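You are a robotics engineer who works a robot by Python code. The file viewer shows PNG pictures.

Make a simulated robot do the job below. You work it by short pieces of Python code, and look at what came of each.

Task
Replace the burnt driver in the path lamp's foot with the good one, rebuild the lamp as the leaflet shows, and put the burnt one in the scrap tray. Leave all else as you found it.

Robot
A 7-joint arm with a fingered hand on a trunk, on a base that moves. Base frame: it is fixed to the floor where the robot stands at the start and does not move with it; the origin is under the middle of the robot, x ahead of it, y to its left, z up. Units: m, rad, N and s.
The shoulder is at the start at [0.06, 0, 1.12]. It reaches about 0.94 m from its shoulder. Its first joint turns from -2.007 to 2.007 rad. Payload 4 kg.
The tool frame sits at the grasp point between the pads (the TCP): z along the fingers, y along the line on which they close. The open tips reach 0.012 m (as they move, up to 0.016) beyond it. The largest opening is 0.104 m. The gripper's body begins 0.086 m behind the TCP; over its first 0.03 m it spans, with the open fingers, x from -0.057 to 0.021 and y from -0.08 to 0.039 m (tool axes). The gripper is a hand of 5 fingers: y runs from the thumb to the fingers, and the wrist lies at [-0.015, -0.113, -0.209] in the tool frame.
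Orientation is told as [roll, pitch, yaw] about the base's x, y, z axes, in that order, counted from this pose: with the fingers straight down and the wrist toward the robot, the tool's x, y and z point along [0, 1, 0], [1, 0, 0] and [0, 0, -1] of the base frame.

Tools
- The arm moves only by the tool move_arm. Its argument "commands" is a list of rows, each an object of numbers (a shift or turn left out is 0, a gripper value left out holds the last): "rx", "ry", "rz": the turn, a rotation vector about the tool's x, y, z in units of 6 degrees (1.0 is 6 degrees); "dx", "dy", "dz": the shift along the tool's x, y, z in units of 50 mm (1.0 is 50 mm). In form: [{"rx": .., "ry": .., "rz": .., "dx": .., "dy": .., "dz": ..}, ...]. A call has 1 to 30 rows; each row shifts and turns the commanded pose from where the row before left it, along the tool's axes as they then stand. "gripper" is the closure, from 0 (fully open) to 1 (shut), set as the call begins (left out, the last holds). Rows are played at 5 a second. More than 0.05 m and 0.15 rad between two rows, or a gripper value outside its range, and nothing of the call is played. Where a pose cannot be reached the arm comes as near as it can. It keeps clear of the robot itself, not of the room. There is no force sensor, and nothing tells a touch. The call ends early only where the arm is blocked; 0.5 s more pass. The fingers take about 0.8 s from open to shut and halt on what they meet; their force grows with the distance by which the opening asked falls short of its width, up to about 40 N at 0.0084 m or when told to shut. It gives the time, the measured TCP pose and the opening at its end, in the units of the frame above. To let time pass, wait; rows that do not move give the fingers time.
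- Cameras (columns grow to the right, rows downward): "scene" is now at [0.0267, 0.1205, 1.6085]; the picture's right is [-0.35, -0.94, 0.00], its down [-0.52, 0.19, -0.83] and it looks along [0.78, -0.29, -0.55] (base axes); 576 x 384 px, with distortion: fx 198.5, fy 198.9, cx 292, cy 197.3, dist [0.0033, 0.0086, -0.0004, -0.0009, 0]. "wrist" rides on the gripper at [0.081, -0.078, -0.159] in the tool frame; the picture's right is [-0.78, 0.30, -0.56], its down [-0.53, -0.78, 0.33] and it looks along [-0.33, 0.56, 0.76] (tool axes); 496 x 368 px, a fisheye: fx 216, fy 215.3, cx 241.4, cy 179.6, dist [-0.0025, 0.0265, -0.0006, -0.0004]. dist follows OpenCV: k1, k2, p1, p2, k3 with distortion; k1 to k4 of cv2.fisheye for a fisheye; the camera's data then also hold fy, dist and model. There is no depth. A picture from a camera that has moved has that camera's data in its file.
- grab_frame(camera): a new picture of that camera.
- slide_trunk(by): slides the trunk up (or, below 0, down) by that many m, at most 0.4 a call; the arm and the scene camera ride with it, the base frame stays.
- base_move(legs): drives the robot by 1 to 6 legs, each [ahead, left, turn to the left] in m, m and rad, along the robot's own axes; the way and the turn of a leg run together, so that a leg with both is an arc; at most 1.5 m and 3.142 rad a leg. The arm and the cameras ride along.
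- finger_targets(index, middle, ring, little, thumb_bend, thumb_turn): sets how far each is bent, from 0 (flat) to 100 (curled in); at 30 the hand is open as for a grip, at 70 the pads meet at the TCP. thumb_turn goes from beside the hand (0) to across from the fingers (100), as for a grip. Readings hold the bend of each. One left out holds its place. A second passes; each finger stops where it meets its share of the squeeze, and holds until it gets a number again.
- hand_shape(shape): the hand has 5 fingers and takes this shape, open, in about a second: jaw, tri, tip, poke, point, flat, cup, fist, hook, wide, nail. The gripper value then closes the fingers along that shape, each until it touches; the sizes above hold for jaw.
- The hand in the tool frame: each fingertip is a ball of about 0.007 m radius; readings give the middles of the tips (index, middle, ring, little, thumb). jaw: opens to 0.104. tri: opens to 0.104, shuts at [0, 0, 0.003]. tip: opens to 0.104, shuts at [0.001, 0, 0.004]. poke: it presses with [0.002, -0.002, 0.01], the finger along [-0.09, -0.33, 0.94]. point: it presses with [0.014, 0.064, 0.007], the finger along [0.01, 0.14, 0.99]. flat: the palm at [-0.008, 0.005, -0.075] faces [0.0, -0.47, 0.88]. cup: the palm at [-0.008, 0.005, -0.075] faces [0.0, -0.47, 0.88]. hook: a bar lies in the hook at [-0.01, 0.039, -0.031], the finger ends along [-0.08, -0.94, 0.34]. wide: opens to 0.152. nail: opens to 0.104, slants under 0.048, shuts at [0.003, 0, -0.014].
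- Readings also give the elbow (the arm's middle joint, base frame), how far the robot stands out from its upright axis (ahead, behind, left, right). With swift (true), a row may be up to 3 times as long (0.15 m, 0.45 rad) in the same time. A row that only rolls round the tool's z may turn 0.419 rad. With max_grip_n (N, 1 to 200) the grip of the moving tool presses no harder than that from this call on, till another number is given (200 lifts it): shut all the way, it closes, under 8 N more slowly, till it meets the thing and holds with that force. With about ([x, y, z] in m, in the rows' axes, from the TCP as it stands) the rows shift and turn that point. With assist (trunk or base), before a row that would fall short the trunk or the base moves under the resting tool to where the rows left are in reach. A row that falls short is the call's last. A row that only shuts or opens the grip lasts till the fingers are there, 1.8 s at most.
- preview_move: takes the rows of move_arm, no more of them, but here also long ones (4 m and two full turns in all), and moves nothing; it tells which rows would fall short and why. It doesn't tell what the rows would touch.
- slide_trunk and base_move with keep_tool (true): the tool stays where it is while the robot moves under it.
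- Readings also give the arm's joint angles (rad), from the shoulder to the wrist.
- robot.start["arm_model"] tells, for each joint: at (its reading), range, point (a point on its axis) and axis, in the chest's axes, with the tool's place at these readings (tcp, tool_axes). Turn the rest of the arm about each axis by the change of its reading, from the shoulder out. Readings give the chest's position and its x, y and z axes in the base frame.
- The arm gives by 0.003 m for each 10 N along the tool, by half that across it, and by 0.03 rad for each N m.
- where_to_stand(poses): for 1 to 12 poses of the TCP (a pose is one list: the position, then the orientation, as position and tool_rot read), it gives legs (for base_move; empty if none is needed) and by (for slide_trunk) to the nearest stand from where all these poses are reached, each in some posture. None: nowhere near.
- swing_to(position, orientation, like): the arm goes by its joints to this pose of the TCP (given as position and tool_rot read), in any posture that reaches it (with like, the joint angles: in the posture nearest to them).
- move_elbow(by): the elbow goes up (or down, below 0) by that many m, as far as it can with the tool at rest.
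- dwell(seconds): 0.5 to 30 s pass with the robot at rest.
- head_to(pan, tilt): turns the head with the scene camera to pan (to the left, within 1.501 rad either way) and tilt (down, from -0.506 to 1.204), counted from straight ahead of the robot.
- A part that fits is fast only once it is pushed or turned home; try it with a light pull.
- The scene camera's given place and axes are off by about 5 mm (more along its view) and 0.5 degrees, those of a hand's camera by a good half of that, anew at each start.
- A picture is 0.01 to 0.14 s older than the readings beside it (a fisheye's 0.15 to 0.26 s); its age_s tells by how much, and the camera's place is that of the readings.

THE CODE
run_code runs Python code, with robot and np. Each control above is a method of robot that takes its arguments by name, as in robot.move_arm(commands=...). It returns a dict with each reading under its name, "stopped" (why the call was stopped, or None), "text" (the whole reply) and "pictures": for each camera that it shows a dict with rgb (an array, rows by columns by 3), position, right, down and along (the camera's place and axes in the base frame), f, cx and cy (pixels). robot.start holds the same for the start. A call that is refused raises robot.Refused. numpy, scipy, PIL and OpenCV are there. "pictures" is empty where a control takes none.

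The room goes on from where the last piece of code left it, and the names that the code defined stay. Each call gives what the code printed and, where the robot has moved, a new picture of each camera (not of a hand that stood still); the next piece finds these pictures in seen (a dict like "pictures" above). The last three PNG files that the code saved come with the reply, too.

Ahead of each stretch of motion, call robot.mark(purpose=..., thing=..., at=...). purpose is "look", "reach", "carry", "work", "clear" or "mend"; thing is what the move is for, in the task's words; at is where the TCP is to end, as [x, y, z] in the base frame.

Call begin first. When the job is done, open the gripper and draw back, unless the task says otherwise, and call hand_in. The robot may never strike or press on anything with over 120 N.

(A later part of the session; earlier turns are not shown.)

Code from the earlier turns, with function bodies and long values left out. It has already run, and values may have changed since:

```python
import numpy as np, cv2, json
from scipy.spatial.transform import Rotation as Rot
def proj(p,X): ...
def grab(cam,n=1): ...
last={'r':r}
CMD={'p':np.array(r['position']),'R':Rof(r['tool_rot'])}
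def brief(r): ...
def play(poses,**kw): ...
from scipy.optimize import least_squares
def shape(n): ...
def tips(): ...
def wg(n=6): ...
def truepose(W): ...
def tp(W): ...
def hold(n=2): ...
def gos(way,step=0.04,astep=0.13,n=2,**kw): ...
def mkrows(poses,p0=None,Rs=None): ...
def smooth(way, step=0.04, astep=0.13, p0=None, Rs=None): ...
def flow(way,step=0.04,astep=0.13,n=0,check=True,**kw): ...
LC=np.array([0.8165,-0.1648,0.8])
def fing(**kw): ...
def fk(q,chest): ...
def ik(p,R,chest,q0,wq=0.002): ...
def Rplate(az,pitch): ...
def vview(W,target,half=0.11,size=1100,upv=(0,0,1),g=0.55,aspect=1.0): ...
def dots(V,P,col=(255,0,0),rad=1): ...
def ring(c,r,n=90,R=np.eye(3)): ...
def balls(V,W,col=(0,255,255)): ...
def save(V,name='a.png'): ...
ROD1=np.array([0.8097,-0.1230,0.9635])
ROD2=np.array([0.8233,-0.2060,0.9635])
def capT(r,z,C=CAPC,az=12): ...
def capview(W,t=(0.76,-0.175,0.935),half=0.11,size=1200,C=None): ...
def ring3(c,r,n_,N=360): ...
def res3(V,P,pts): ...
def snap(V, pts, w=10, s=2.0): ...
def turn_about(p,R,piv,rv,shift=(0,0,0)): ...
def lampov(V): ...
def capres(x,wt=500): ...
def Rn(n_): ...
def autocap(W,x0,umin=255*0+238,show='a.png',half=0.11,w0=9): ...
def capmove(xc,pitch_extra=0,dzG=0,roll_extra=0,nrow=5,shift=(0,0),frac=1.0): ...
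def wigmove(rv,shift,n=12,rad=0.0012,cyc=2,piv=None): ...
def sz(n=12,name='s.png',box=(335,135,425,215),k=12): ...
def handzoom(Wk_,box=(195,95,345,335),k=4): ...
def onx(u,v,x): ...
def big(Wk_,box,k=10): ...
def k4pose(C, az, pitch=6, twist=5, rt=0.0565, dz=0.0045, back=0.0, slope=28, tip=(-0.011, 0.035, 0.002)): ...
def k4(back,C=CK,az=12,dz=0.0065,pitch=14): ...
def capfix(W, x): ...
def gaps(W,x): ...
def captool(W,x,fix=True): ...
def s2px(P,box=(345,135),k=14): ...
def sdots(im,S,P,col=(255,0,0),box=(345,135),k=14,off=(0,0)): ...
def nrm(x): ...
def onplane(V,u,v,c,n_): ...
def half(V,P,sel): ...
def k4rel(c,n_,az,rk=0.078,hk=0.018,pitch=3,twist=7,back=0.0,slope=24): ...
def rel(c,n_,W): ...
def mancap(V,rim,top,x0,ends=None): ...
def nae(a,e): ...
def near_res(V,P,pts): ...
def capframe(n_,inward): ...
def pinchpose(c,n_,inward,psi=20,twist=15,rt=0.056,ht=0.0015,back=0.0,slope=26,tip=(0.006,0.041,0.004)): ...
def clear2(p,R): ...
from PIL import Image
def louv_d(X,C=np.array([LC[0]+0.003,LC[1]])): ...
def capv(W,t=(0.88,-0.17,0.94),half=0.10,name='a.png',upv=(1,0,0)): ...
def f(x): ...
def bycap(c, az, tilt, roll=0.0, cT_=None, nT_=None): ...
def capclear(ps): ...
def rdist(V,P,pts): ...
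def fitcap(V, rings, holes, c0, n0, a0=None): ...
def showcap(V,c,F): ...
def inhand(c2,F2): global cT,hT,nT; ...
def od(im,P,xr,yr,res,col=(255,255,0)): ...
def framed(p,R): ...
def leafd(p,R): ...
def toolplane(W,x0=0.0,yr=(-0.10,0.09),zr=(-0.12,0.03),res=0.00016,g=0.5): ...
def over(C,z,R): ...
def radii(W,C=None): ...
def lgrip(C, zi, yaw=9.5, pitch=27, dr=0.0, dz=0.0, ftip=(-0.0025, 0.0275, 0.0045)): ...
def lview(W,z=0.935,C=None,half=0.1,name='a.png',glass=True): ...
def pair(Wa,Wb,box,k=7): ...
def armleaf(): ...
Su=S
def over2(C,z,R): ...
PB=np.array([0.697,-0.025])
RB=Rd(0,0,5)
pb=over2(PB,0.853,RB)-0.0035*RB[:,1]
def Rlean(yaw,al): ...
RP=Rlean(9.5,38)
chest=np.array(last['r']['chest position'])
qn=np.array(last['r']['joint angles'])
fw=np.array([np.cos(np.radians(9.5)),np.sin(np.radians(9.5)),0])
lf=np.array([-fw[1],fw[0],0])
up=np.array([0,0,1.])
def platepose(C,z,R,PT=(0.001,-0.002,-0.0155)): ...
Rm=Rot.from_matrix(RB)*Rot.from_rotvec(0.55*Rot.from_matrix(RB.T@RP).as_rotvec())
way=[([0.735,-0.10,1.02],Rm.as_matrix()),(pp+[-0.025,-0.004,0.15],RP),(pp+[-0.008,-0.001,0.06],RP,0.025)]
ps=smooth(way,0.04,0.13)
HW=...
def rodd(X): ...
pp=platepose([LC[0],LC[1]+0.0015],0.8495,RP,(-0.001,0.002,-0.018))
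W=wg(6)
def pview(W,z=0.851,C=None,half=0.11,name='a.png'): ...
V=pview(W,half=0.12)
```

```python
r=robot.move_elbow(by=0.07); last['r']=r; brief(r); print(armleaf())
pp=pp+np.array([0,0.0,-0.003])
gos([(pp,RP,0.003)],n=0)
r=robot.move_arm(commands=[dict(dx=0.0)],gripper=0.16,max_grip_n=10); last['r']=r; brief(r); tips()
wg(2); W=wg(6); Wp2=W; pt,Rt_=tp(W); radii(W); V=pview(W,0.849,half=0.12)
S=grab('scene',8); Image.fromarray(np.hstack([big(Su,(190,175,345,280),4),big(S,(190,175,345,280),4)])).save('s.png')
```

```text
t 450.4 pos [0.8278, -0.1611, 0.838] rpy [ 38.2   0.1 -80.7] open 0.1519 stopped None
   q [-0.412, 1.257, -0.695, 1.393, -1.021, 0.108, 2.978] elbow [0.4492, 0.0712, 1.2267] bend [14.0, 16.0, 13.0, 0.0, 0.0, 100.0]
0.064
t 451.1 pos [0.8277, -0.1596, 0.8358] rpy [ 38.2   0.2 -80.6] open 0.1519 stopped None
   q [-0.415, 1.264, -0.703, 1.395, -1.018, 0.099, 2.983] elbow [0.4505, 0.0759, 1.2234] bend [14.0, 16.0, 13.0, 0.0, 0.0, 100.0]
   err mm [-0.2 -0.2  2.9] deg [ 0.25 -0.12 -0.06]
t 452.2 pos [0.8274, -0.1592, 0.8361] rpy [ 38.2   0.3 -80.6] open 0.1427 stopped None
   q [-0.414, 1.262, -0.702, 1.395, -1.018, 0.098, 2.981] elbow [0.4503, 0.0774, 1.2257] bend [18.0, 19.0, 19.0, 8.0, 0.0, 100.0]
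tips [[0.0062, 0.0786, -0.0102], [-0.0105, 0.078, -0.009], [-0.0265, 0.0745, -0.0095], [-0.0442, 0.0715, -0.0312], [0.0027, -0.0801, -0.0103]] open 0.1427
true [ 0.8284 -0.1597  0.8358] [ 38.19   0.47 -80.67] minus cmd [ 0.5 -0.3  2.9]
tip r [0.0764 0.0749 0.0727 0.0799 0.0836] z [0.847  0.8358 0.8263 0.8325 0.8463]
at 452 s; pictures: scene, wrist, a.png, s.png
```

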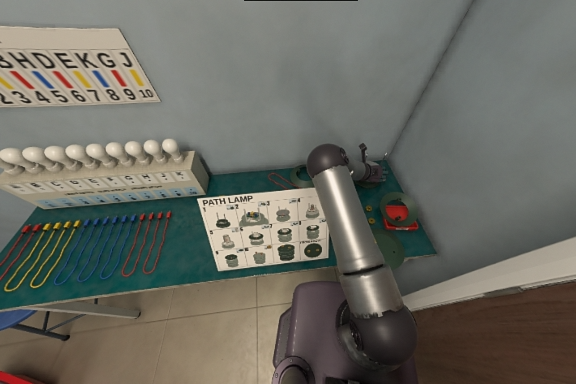

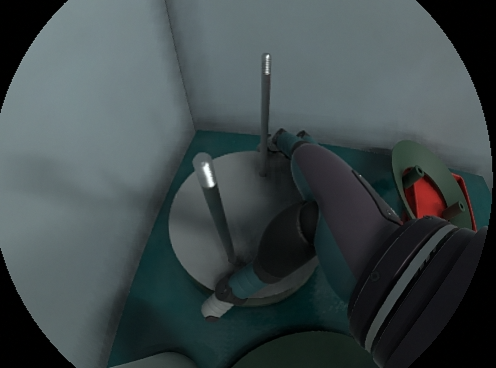

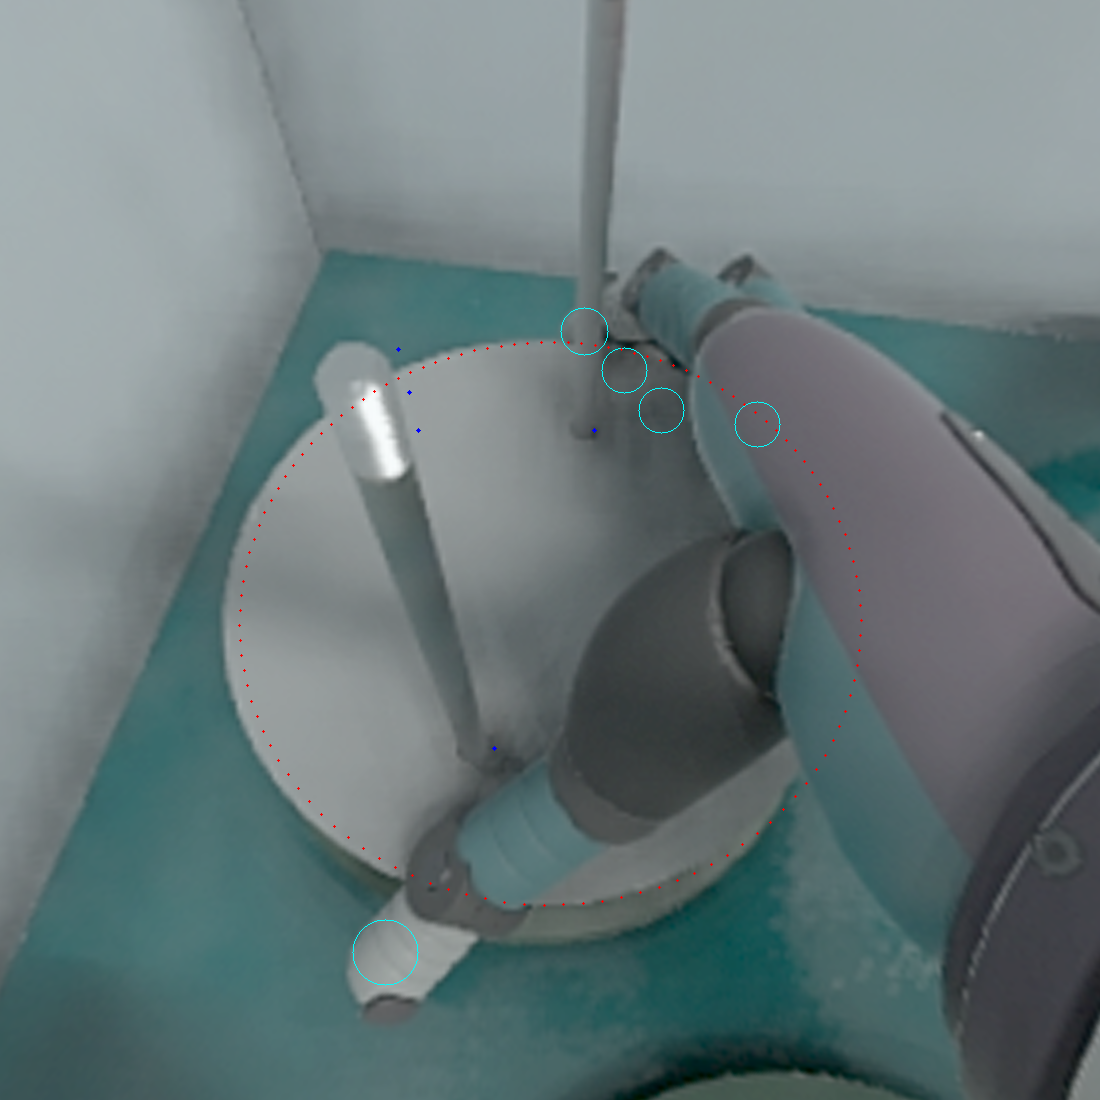

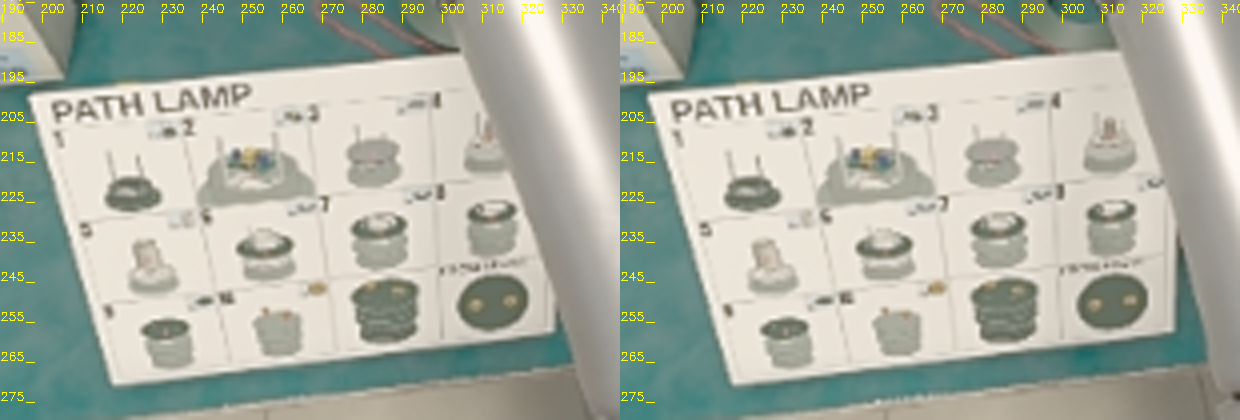

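```python
V=vview(Wp2,(LC[0],LC[1],0.859),0.12,1100,g=0.5); p_,R_=truepose(Wp2)
for nm,(u,v) in dict(ip=(462,882),mcp=(610,790),tip=(385,953)).items():
    print(nm,(R_.T@(onplane(V,u,v,p_+R_@[0.002,0,0],R_[:,0])-p_)).round(4))
robot.mark(purpose='carry',thing='the cover plate',at=(pp+[0,0,0.02]).tolist())
gos([(pp+[0,0,0.018],RP,0.004)],n=1); print(last['r']['bend']); tips()
wg(2); W=wg(6); Wp3=W; pt,Rt_=tp(W); radii(W)
Image.fromarray(np.hstack([big(Wp2,(155,115,335,335),4),big(Wp3,(155,115,335,335),4)])).save('b.png')
```

```text
ip [ 0.002 -0.066 -0.028]
mcp [ 0.002  -0.0496 -0.062 ]
tip [ 0.002  -0.0803 -0.0089]
t 454.0 pos [0.8272, -0.1614, 0.8526] rpy [ 38.2   0.1 -80.6] open 0.1335 stopped None
   q [-0.421, 1.223, -0.712, 1.412, -0.855, 0.103, 2.798] elbow [0.4474, 0.0738, 1.2356] bend [26.0, 22.0, 20.0, 10.0, 2.0, 100.0]
   err mm [-0.7 -2.   1.7] deg [ 0.14 -0.14 -0.06]
[26.0, 22.0, 20.0, 10.0, 2.0, 100.0]
tips [[0.005, 0.0678, -0.0047], [-0.0104, 0.0736, -0.0059], [-0.0279, 0.0737, -0.01], [-0.0439, 0.0706, -0.0299], [0.0021, -0.0651, -0.0032]] open 0.1335
true [ 0.8282 -0.1608  0.8535] [ 38.09   0.12 -80.62] minus cmd [ 0.4 -1.4  2.5]
tip r [0.0671 0.0715 0.0733 0.0797 0.0682] z [0.8601 0.8515 0.844  0.8498 0.8574]
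at 454 s; pictures: scene, wrist, b.png
```

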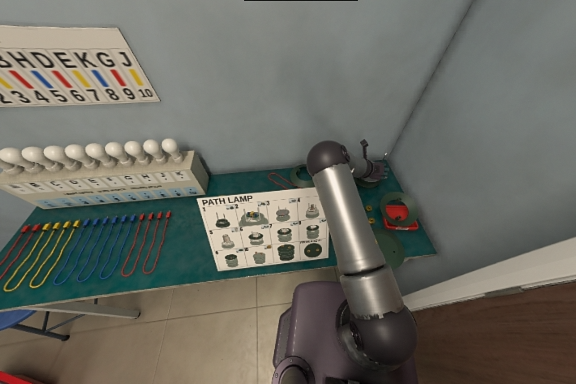

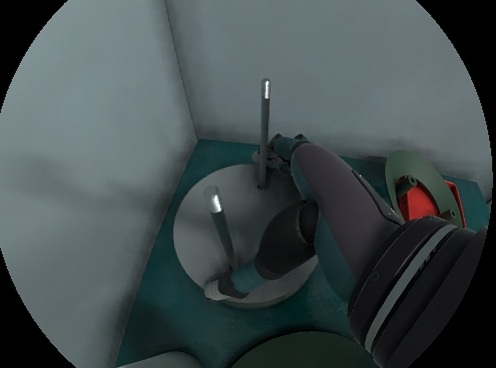

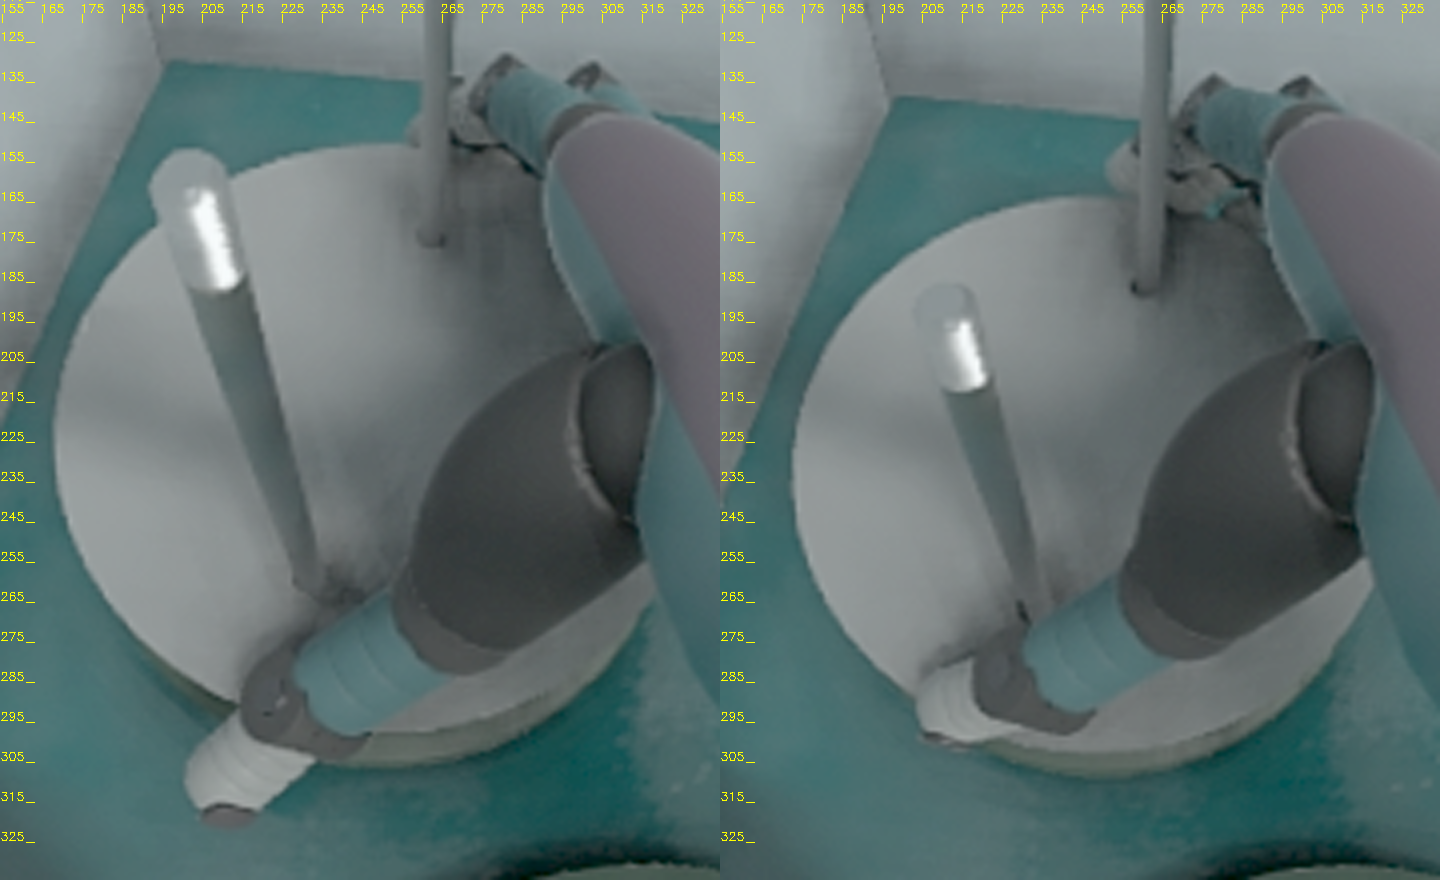

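```python
def slidepose(C,az,pitch,r_,z,tip=(-0.009,0.0368,0.0044)):
    # the middle fingertip's centre at distance r_ before the axis C, height z; thumb up
    R=Rplate(az,pitch); h=np.array([np.cos(np.radians(az)),np.sin(np.radians(az)),0])
    return np.array([C[0],C[1],z])-r_*h-R@np.array(tip),R
p_a,RS=slidepose(LC,9.5,-25,0.10,0.885)
Rm=(Rot.from_matrix(RP)*Rot.from_rotvec(0.45*Rot.from_matrix(RP.T@RS).as_rotvec())).as_matrix()
print(np.degrees(Rot.from_matrix(RP.T@RS).magnitude()),p_a.round(3),clear2(p_a,RS))
way=[(CMD['p']+[-0.015,-0.002,0.035],RP,0.02),([0.765,-0.172,0.945],Rm),(p_a+[0,0,0.03],RS)]
ps=smooth(way,0.035,0.12)
print([round(rodd(p+HW@R.T),3) for p,R in ps]); print([round((p+HW@R.T)[:,2].min(),3) for p,R in ps]); print(min(leafd(*a) for a in ps))
print(robot.preview_move(commands=mkrows(ps+[slidepose(LC,9.5,-25,0.066,0.839),slidepose(LC,9.5,-25,0.03,0.859)]))['text'][:40])
```

```text
93.1239806978876 [ 0.731 -0.188  0.92 ] (np.float64(0.218), np.float64(0.058))
[np.float64(0.023), np.float64(0.031), np.float64(0.042), np.float64(0.045), np.float64(0.044), np.float64(0.043), np.float64(0.045), np.float64(0.05), np.float64(0.054), np.float64(0.059), np.float64(0.066), np.float64(0.073), np.float64(0.081), np.float64(0.089), np.float64(0.097), np.float64(0.098)]
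[np.float64(0.866), np.float64(0.882), np.float64(0.887), np.float64(0.891), np.float64(0.895), np.float64(0.897), np.float64(0.898), np.float64(0.896), np.float64(0.891), np.float64(0.888), np.float64(0.885), np.float64(0.882), np.float64(0.881), np.float64(0.88), np.float64(0.88), np.float64(0.88)]
0.137
every row is in reach
fingertips at the
at 454 s; pictures: scene, wrist
```

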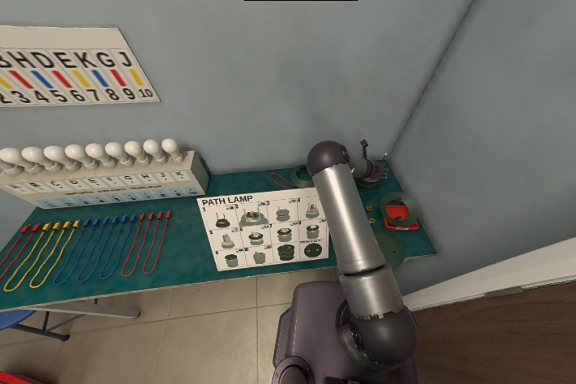

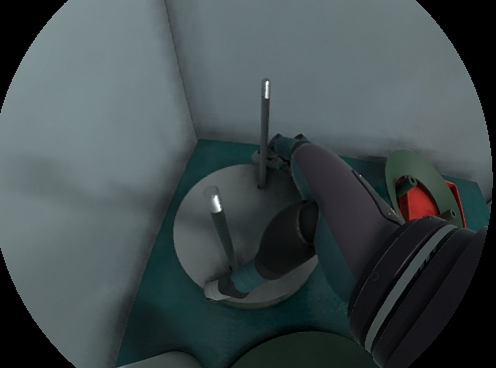

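```python
robot.mark(purpose='mend',thing='the cover plate',at=slidepose(LC,9.5,-25,0.066,0.839)[0].tolist())
play(hold(2)+ps,gripper=0.0,max_grip_n=8); print(armleaf())
r=robot.hand_shape(shape='jaw'); last['r']=r
r=robot.move_arm(commands=[dict(dx=0.0)],gripper=0.42); last['r']=r; print(r['bend'])
fing(index=47,middle=47,ring=47,little=45,thumb_bend=74)
gos([slidepose(LC,9.5,-25,0.088,0.845)+(0.02,)],n=2); print(last['r']['bend'],last['r']['fingertips'],armleaf())
wg(2); W=wg(6); Wp4=W; pt,Rt_=tp(W); radii(W); V=pview(W,0.850,half=0.11)
```

```text
t 458.9 pos [0.7313, -0.1904, 0.9502] rpy [   0.    65.  -170.6] open 0.1517 stopped None
   q [0.529, 0.693, 0.298, 1.698, 0.119, 0.339, 2.538] elbow [0.3353, -0.1754, 1.3873] bend [14.0, 16.0, 13.0, 0.0, 0.0, 100.0]
   err mm [ 0.5 -2.1 -0. ] deg [ 0.01 -0.03 -0.07]
0.262
[46.0, 47.0, 47.0, 46.0, 47.0, 100.0]
bend [47.0, 47.0, 47.0, 45.0, 69.0, 100.0] open 0.027 
  tips [[0.0064, 0.0373, 0.0036], [-0.0102, 0.0373, 0.004], [-0.0278, 0.0376, -0.0003], [-0.0431, 0.0409, -0.012], [0.0045, -0.0056, 0.0009]] 
  span [0.043  0.0455 0.054  0.0678]
t 463.9 pos [0.7433, -0.1884, 0.8799] rpy [   0.2   65.1 -170.3] open 0.0215 stopped None
   q [0.499, 0.866, 0.278, 1.651, 0.127, 0.215, 2.498] elbow [0.3774, -0.1878, 1.3474] bend [47.0, 47.0, 47.0, 45.0, 75.0, 100.0]
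   err mm [ 0.7 -2.1 -0.3] deg [-0.08 -0.1  -0.05]
[47.0, 47.0, 47.0, 45.0, 75.0, 100.0] [[0.0064, 0.0373, 0.0036], [-0.0102, 0.0373, 0.004], [-0.0278, 0.0376, -0.0003], [-0.0416, 0.0414, -0.012], [0.0041, 0.0001, -0.001]] 0.249
true [ 0.7452 -0.191   0.8814] [   0.35   65.07 -170.4 ] minus cmd [ 2.6 -4.7  1.2]
tip r [0.0895 0.0867 0.0916 0.1064 0.0777] z [0.8461 0.8459 0.8474 0.8488 0.8817]
at 464 s; pictures: scene, wrist, a.png
```

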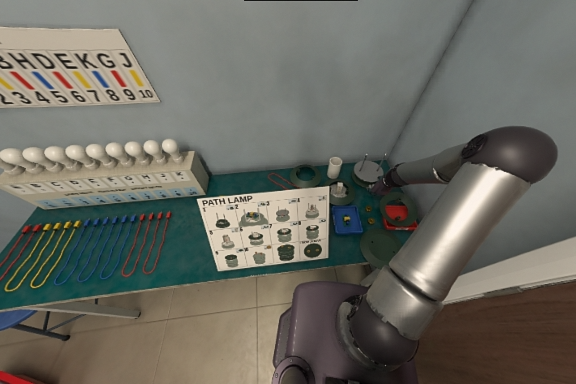

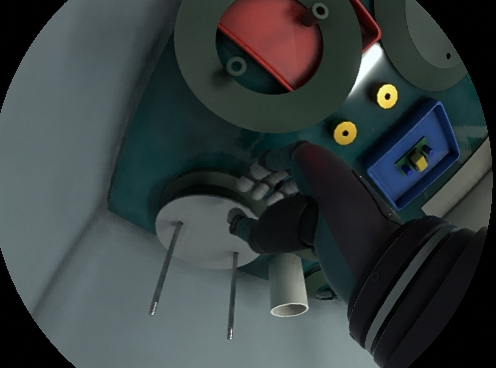

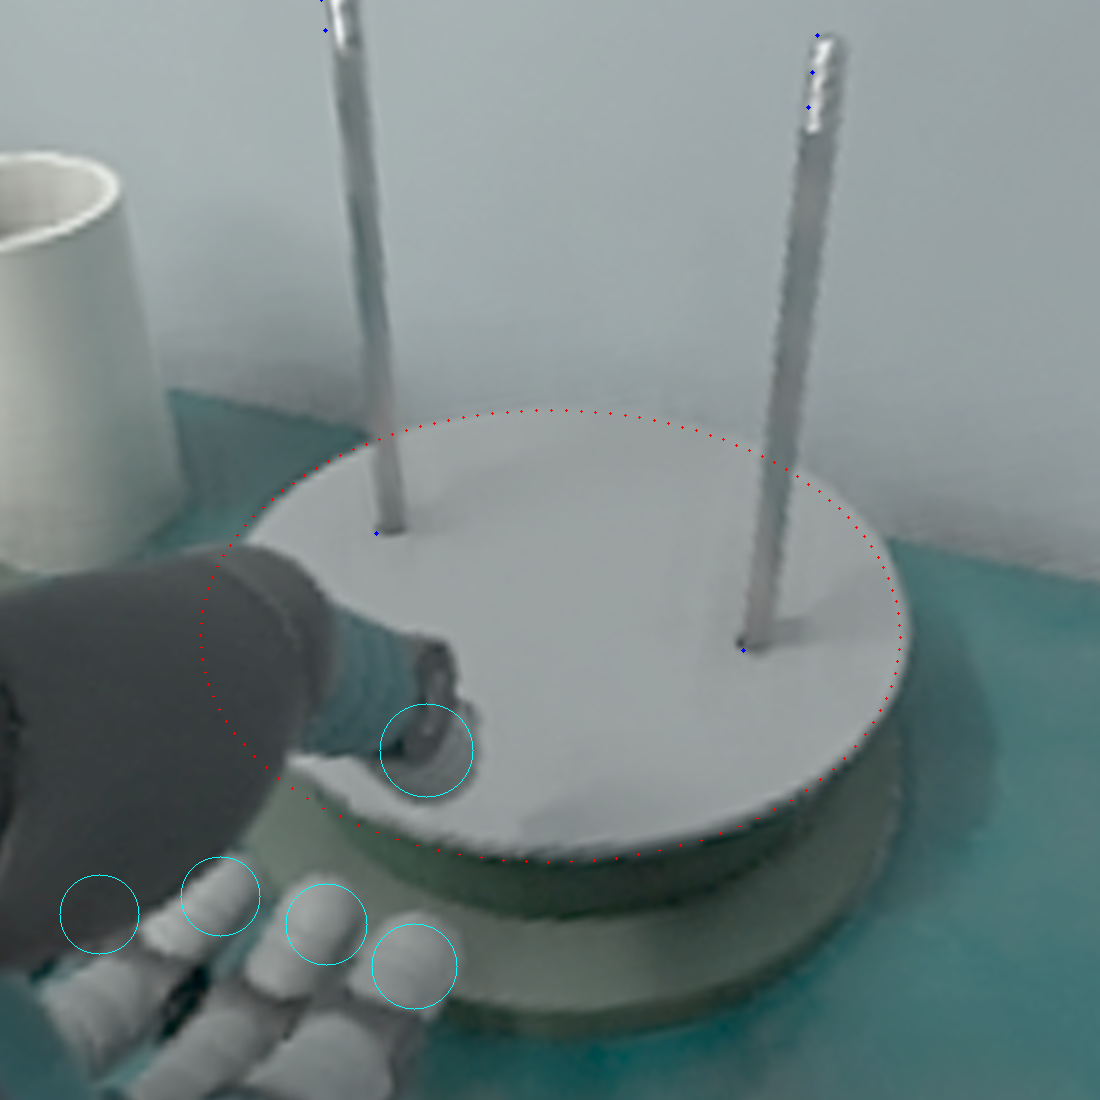

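```python
LCs=np.array([LC[0],LC[1]+0.0015])
SP=lambda r_,z,pitch=-25,az=9.5: slidepose(LCs,az,pitch,r_,z)
robot.mark(purpose='work',thing='the cover plate',at=SP(0.032,0.859)[0].tolist())
ps=smooth([SP(0.078,0.837)+(0.008,),SP(0.067,0.837)+(0.006,),SP(0.0655,0.846)+(0.004,),SP(0.060,0.854)+(0.004,)]); play(ps+[ps[-1]])
print(last['r']['bend'],last['r']['fingertips'])
wg(2); W=wg(6); Wp5=W; pt,Rt_=tp(W); radii(W); V=pview(W,0.850,half=0.11)
S=sz(12,'s.png',(345,140,405,205),12)
```

```text
t 466.2 pos [0.7706, -0.1807, 0.8887] rpy [   0.2   65.  -170.5] open 0.0215 stopped None
   q [0.429, 0.881, 0.234, 1.557, 0.145, 0.278, 2.529] elbow [0.3934, -0.1733, 1.3395] bend [47.0, 47.0, 47.0, 45.0, 75.0, 100.0]
   err mm [ 0.4 -0.5 -0.5] deg [-0.1   0.01 -0.16]
[47.0, 47.0, 47.0, 45.0, 75.0, 100.0] [[0.0064, 0.0373, 0.0036], [-0.0102, 0.0373, 0.004], [-0.0278, 0.0376, -0.0003], [-0.0416, 0.0414, -0.012], [0.0041, 0.0001, -0.001]]
true [ 0.7717 -0.184   0.8897] [   0.19   64.95 -170.57] minus cmd [ 1.4 -3.9  0.5]
tip r [0.0626 0.0595 0.0655 0.0814 0.0508] z [0.8544 0.8543 0.8558 0.8573 0.8901]
at 466 s; pictures: scene, wrist, a.png, s.png
```

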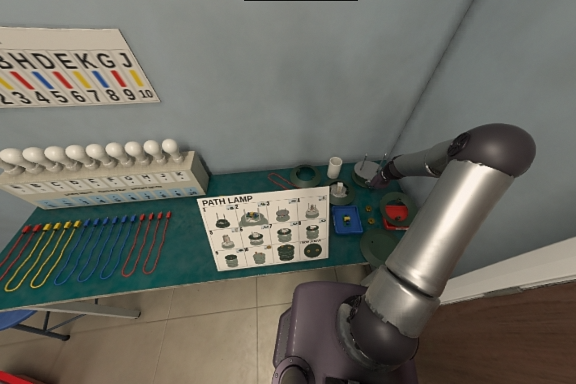

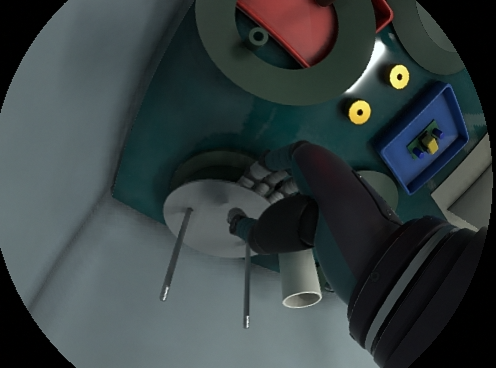

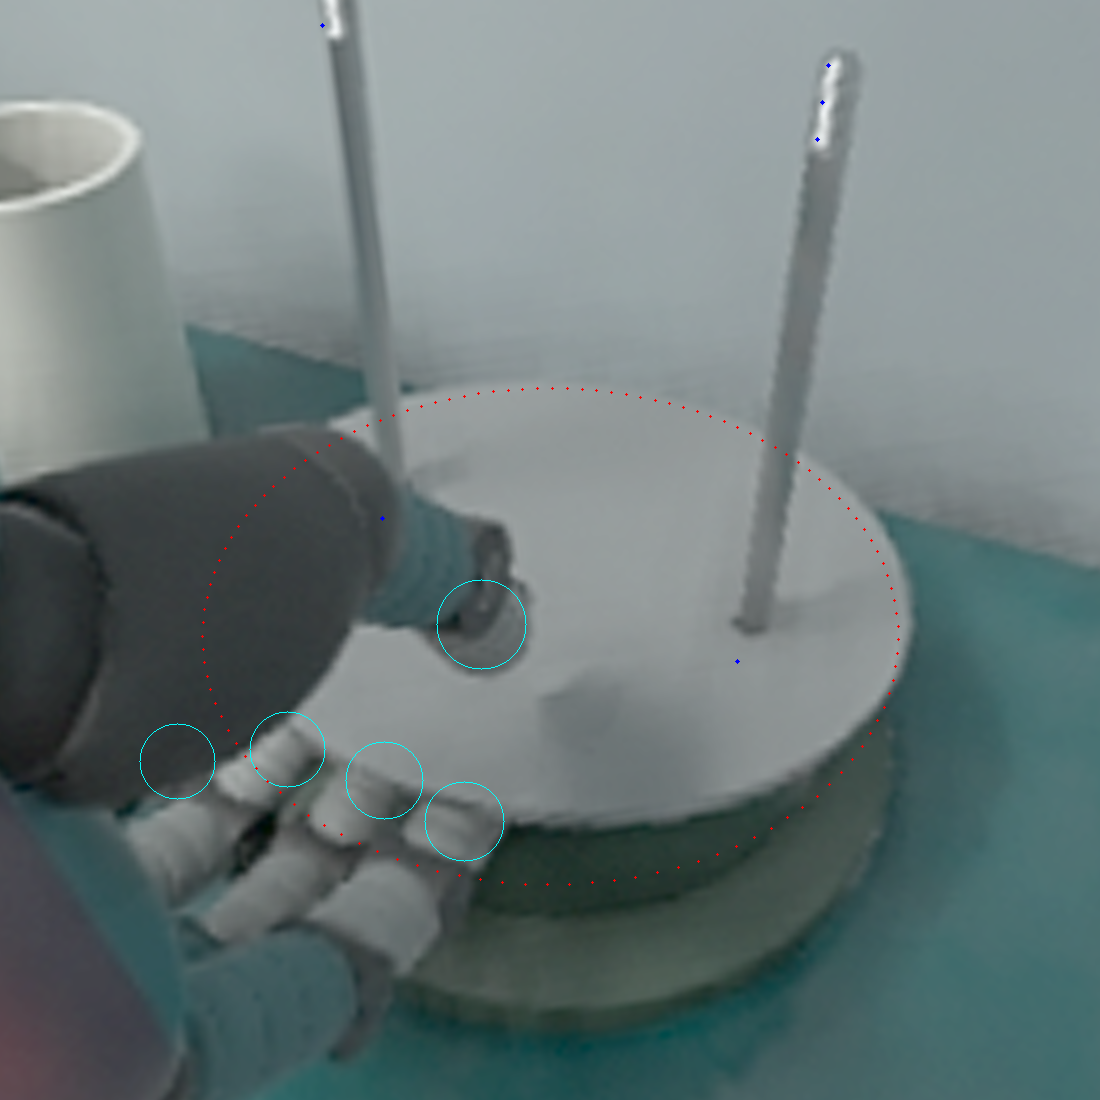

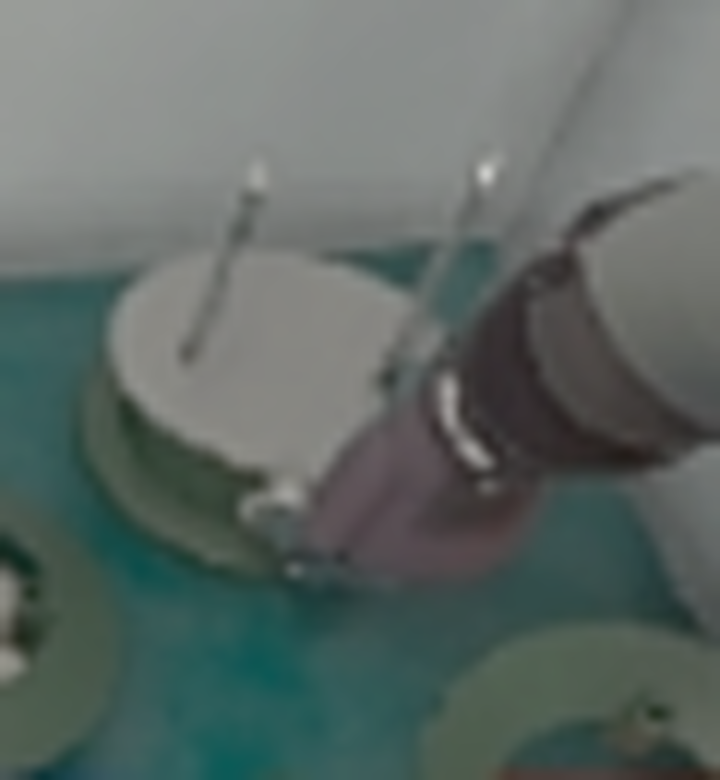

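```python
ps=smooth([SP(0.052,0.858)+(0.005,),SP(0.0305,0.860)+(0.006,)]); play(ps+[ps[-1]])
wg(2); W=wg(6); Wp6=W; pt,Rt_=tp(W); radii(W); V=pview(W,0.850,half=0.11,name='b.png')
fing(thumb_bend=85)
wg(2); W=wg(6); Wp7=W; pt,Rt_=tp(W); radii(W); V=pview(W,0.850,half=0.11)
```

```text
t 468.2 pos [0.7993, -0.1773, 0.8959] rpy [   0.2   65.  -170.3] open 0.0215 stopped None
   q [0.391, 0.92, 0.223, 1.443, 0.094, 0.346, 2.602] elbow [0.4046, -0.1664, 1.3307] bend [47.0, 47.0, 47.0, 45.0, 75.0, 100.0]
   err mm [-0.  -2.   0.7] deg [-0.1   0.01 -0.05]
true [ 0.8012 -0.1788  0.8969] [ 1.3000e-01  6.5000e+01 -1.7042e+02] minus cmd [ 1.9 -3.5  1.7]
tip r [0.0348 0.0295 0.0373 0.0552 0.024 ] z [0.8616 0.8614 0.8629 0.8649 0.8972]
bend [47.0, 47.0, 47.0, 45.0, 85.0, 100.0] open 0.0091 
  tips [[0.0064, 0.0373, 0.0036], [-0.0102, 0.0373, 0.004], [-0.0278, 0.0376, -0.0003], [-0.0429, 0.0432, -0.0124], [0.0078, 0.0177, -0.0106]] 
  span [0.0242 0.0304 0.0421 0.0568]
true [ 0.8018 -0.1791  0.8969] [ 1.2000e-01  6.5040e+01 -1.7053e+02] minus cmd [ 2.5 -3.8  1.6]
tip r [0.0345 0.029  0.0367 0.0558 0.0391] z [0.8615 0.8613 0.8629 0.8629 0.8853]
at 470 s; pictures: scene, wrist, b.png, a.png
```

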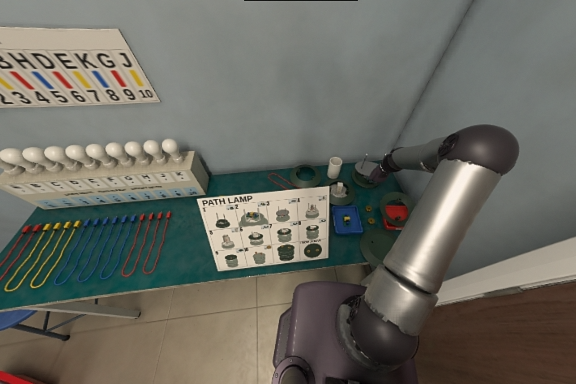

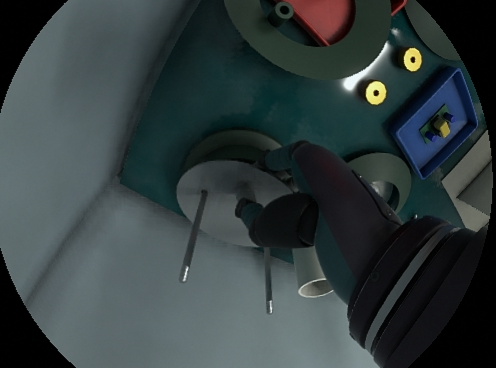

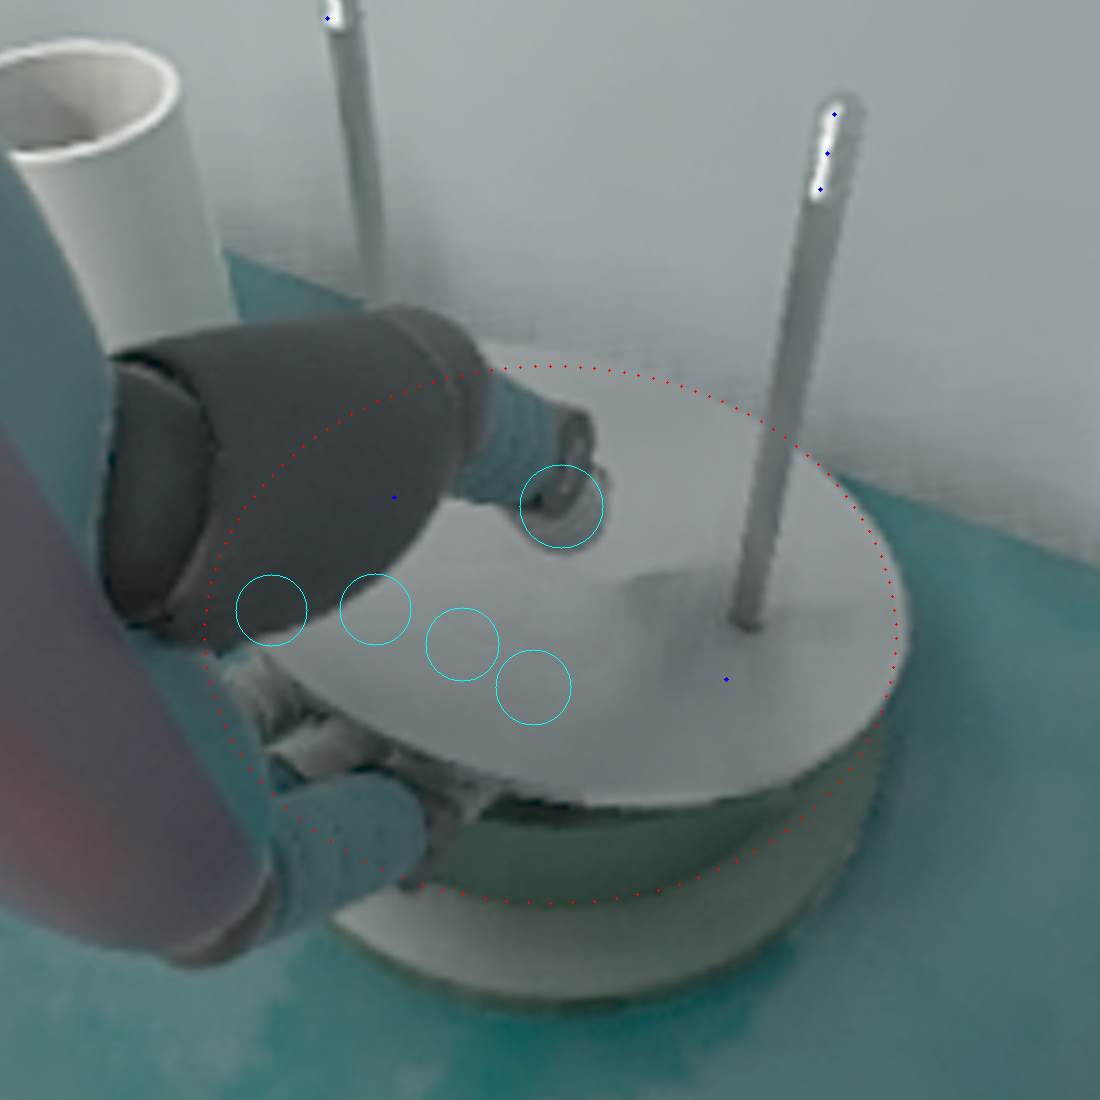

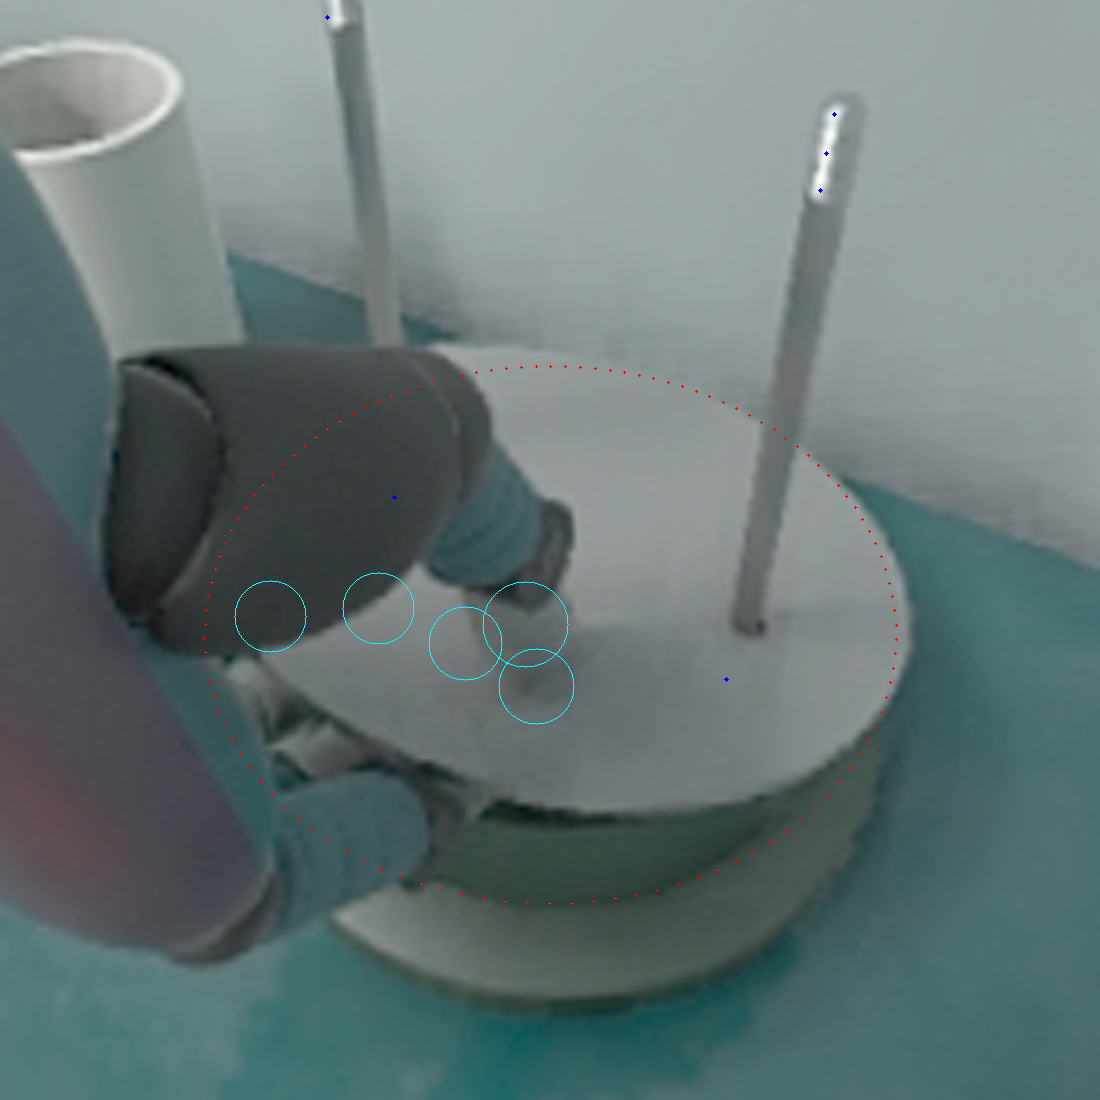

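```python
def fitdisc(V,rings,holes,c0,n0,a0,hr=0.042,hh=0.0,label=''):
    F0=capframe(np.array(n0,float)/np.linalg.norm(n0),a0)
    def un(x): return x[:3],F0@Rot.from_rotvec(x[3:6]).as_matrix()
    def f(x):
        c,F=un(x); r=[rdist(V,ring(c+h*F[:,2],r_,180,F),p) for r_,h,p in rings]
        for s,u,v in holes: r.append(2*(proj(V,c+hh*F[:,2]+s*hr*F[:,0])[0]-[u,v]))
        r.append([x[5]*0.01]); return np.concatenate(r)
    so=least_squares(f,np.r_[c0,0,0,0],x_scale=[.001]*3+[.01]*3,loss='soft_l1',f_scale=3); c,F=un(so.x)
    n_=F[:,2]; print(label,'centre',c.round(4),'pitch(far down) %.1f roll(right down) %.1f'%(np.degrees(np.arcsin(n_@fw)),np.degrees(np.arcsin(-n_@lf))),'holes az %.1f'%np.degrees(np.arctan2(F[1,0],F[0,0])),'rms %.1f'%np.sqrt((so.fun**2).mean()))
    return c,F
V=vview(Wp7,(LC[0],LC[1],0.86),0.11,1100,g=0.5)
c,F=fitdisc(V,[(0.07,0,[(470,346),(560,354),(660,381),(740,416),(830,475),(885,540),(908,610),(900,680),(850,750),(780,787),(700,803),(620,806),(540,797),(460,778),(380,742),(300,692)])],[(-1,748,630)],[LC[0],LC[1],0.862],up+0.25*fw,lf)
r=robot.move_arm(commands=[dict(dx=0.0)],max_grip_n=5); last['r']=r
fing(index=48,middle=48,ring=48,thumb_bend=87)
p1,R1=turn_about(CMD['p'],CMD['R'],[LC[0],LC[1],0.861],-np.radians(13)*lf,(0,0,0.014))
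robot.mark(purpose='carry',thing='the cover plate',at=[0.79,-0.01,0.92])
gos([(p1,R1,0.005)],astep=0.05,n=1); print(np.degrees(np.arcsin(R1[2,2])),last['r']['bend'],last['r']['fingertips'])
wg(2); W=wg(6); Wp8=W; pt,Rt_=tp(W); radii(W); V=pview(W,0.877,half=0.11)
```

```text
centre [ 0.8204 -0.1653  0.8649] pitch(far down) 14.5 roll(right down) 3.1 holes az 98.7 rms 1.5
bend [47.0, 48.0, 48.0, 43.0, 93.0, 86.0] open 0.0083 
  tips [[0.0059, 0.0362, 0.0039], [-0.0115, 0.036, 0.0038], [-0.0282, 0.0368, -0.0002], [-0.042, 0.0433, -0.0131], [0.0057, 0.0223, -0.0136]] 
  span [0.0223 0.028  0.0392 0.0521]
t 473.2 pos [0.7928, -0.1777, 0.903] rpy [  -0.7   77.9 -171.2] open 0.0082 stopped None
   q [0.623, 0.958, 0.482, 1.607, 0.091, 0.019, 2.435] elbow [0.378, -0.2272, 1.3205] bend [47.0, 48.0, 48.0, 44.0, 100.0, 80.0]
   err mm [ 0.6 -1.2 -1.1] deg [ 0.12  0.16 -0.03]
-11.999999999999996 [47.0, 48.0, 48.0, 44.0, 100.0, 80.0] [[0.0065, 0.0369, 0.0036], [-0.011, 0.035, 0.0041], [-0.0282, 0.0368, -0.0002], [-0.0431, 0.042, -0.0128], [0.0083, 0.0222, -0.0134]]
true [ 0.7945 -0.1785  0.9037] [  -0.64   77.87 -171.28] minus cmd [ 2.3 -2.  -0.4]
tip r [0.0326 0.0273 0.0368 0.0562 0.0455] z [0.8669 0.8687 0.8678 0.8654 0.8848]
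at 473 s; pictures: scene, wrist, a.png
```

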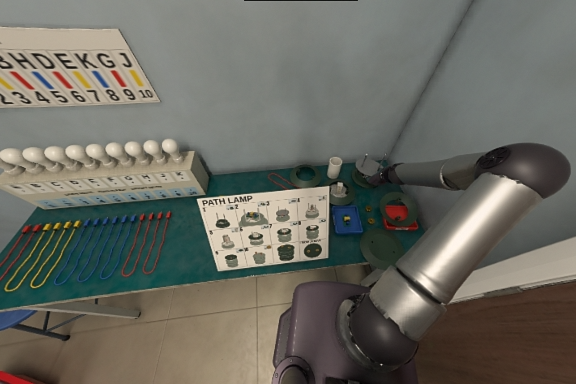

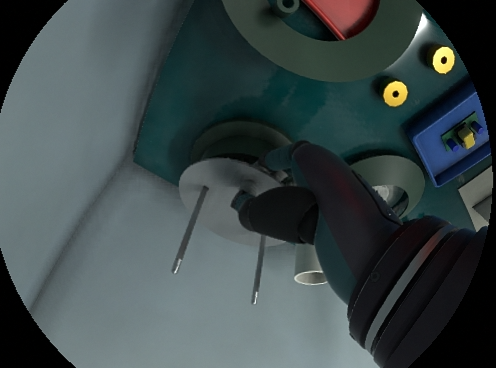

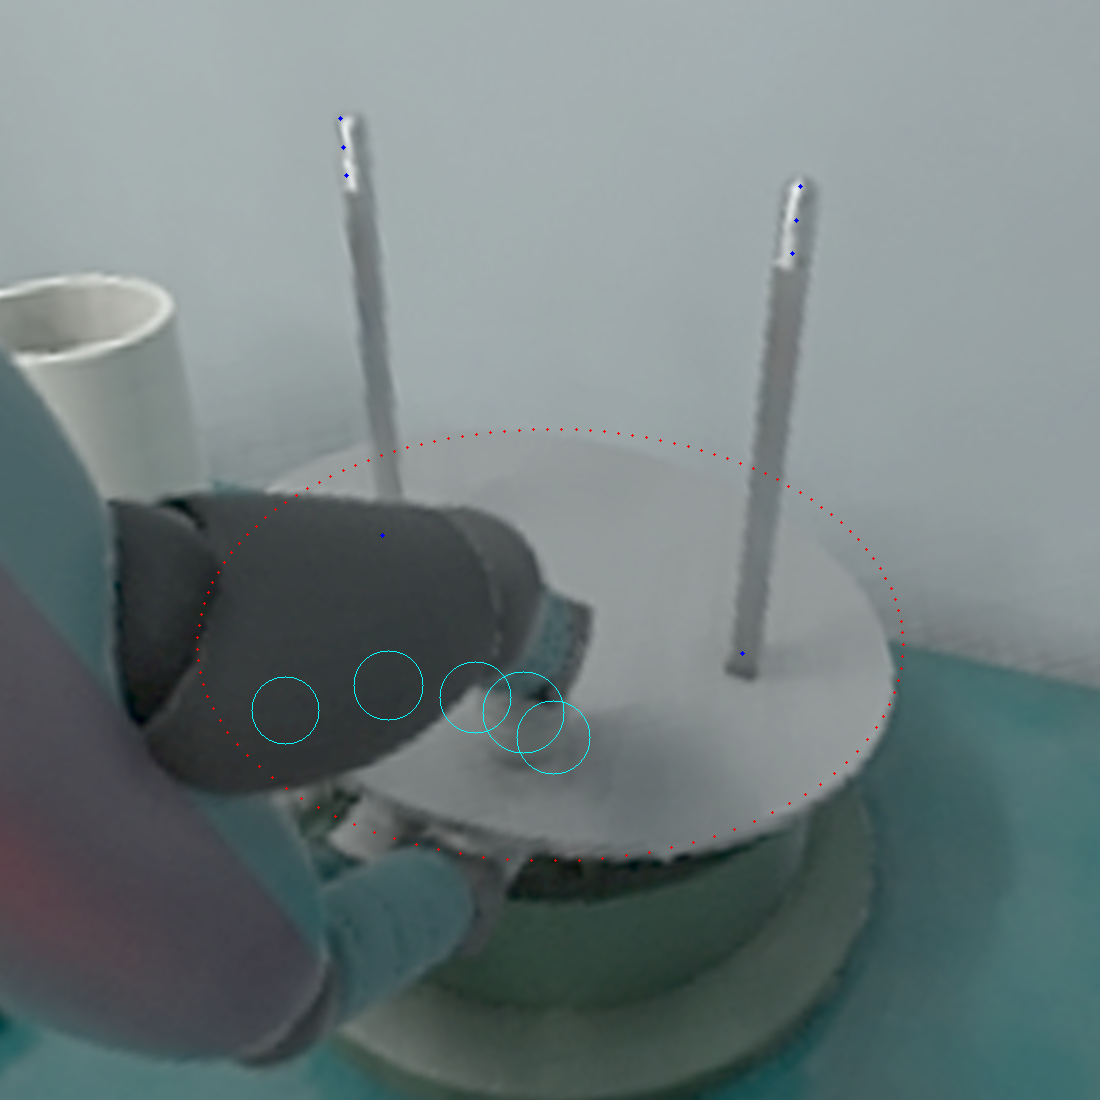

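```python
V=vview(Wp8,(LC[0],LC[1],0.887),0.11,1100,g=0.5)
c,F=fitdisc(V,[(0.07,0,[(275,485),(350,449),(480,432),(580,437),(680,464),(800,522),(860,585),(892,660),(885,725),(840,788),(760,835),(680,856),(600,858),(520,846),(440,824),(360,788)])],[(-1,742,670)],[LC[0],LC[1],0.877],up,lf)
dots(V,ring(c,0.07,120,F)); save(V)
cP=Rt_.T@(c-pt); FPl=Rt_.T@F; print(cP.round(4),FPl.round(3))
```

```text
centre [ 0.8205 -0.164   0.8743] pitch(far down) 4.2 roll(right down) 7.0 holes az 100.1 rms 3.0
[-0.01    0.0229  0.0336] [[-0.993  0.022  0.119]
 [-0.115  0.139 -0.984]
 [-0.038 -0.99  -0.135]]
at 473 s; pictures: a.png
```

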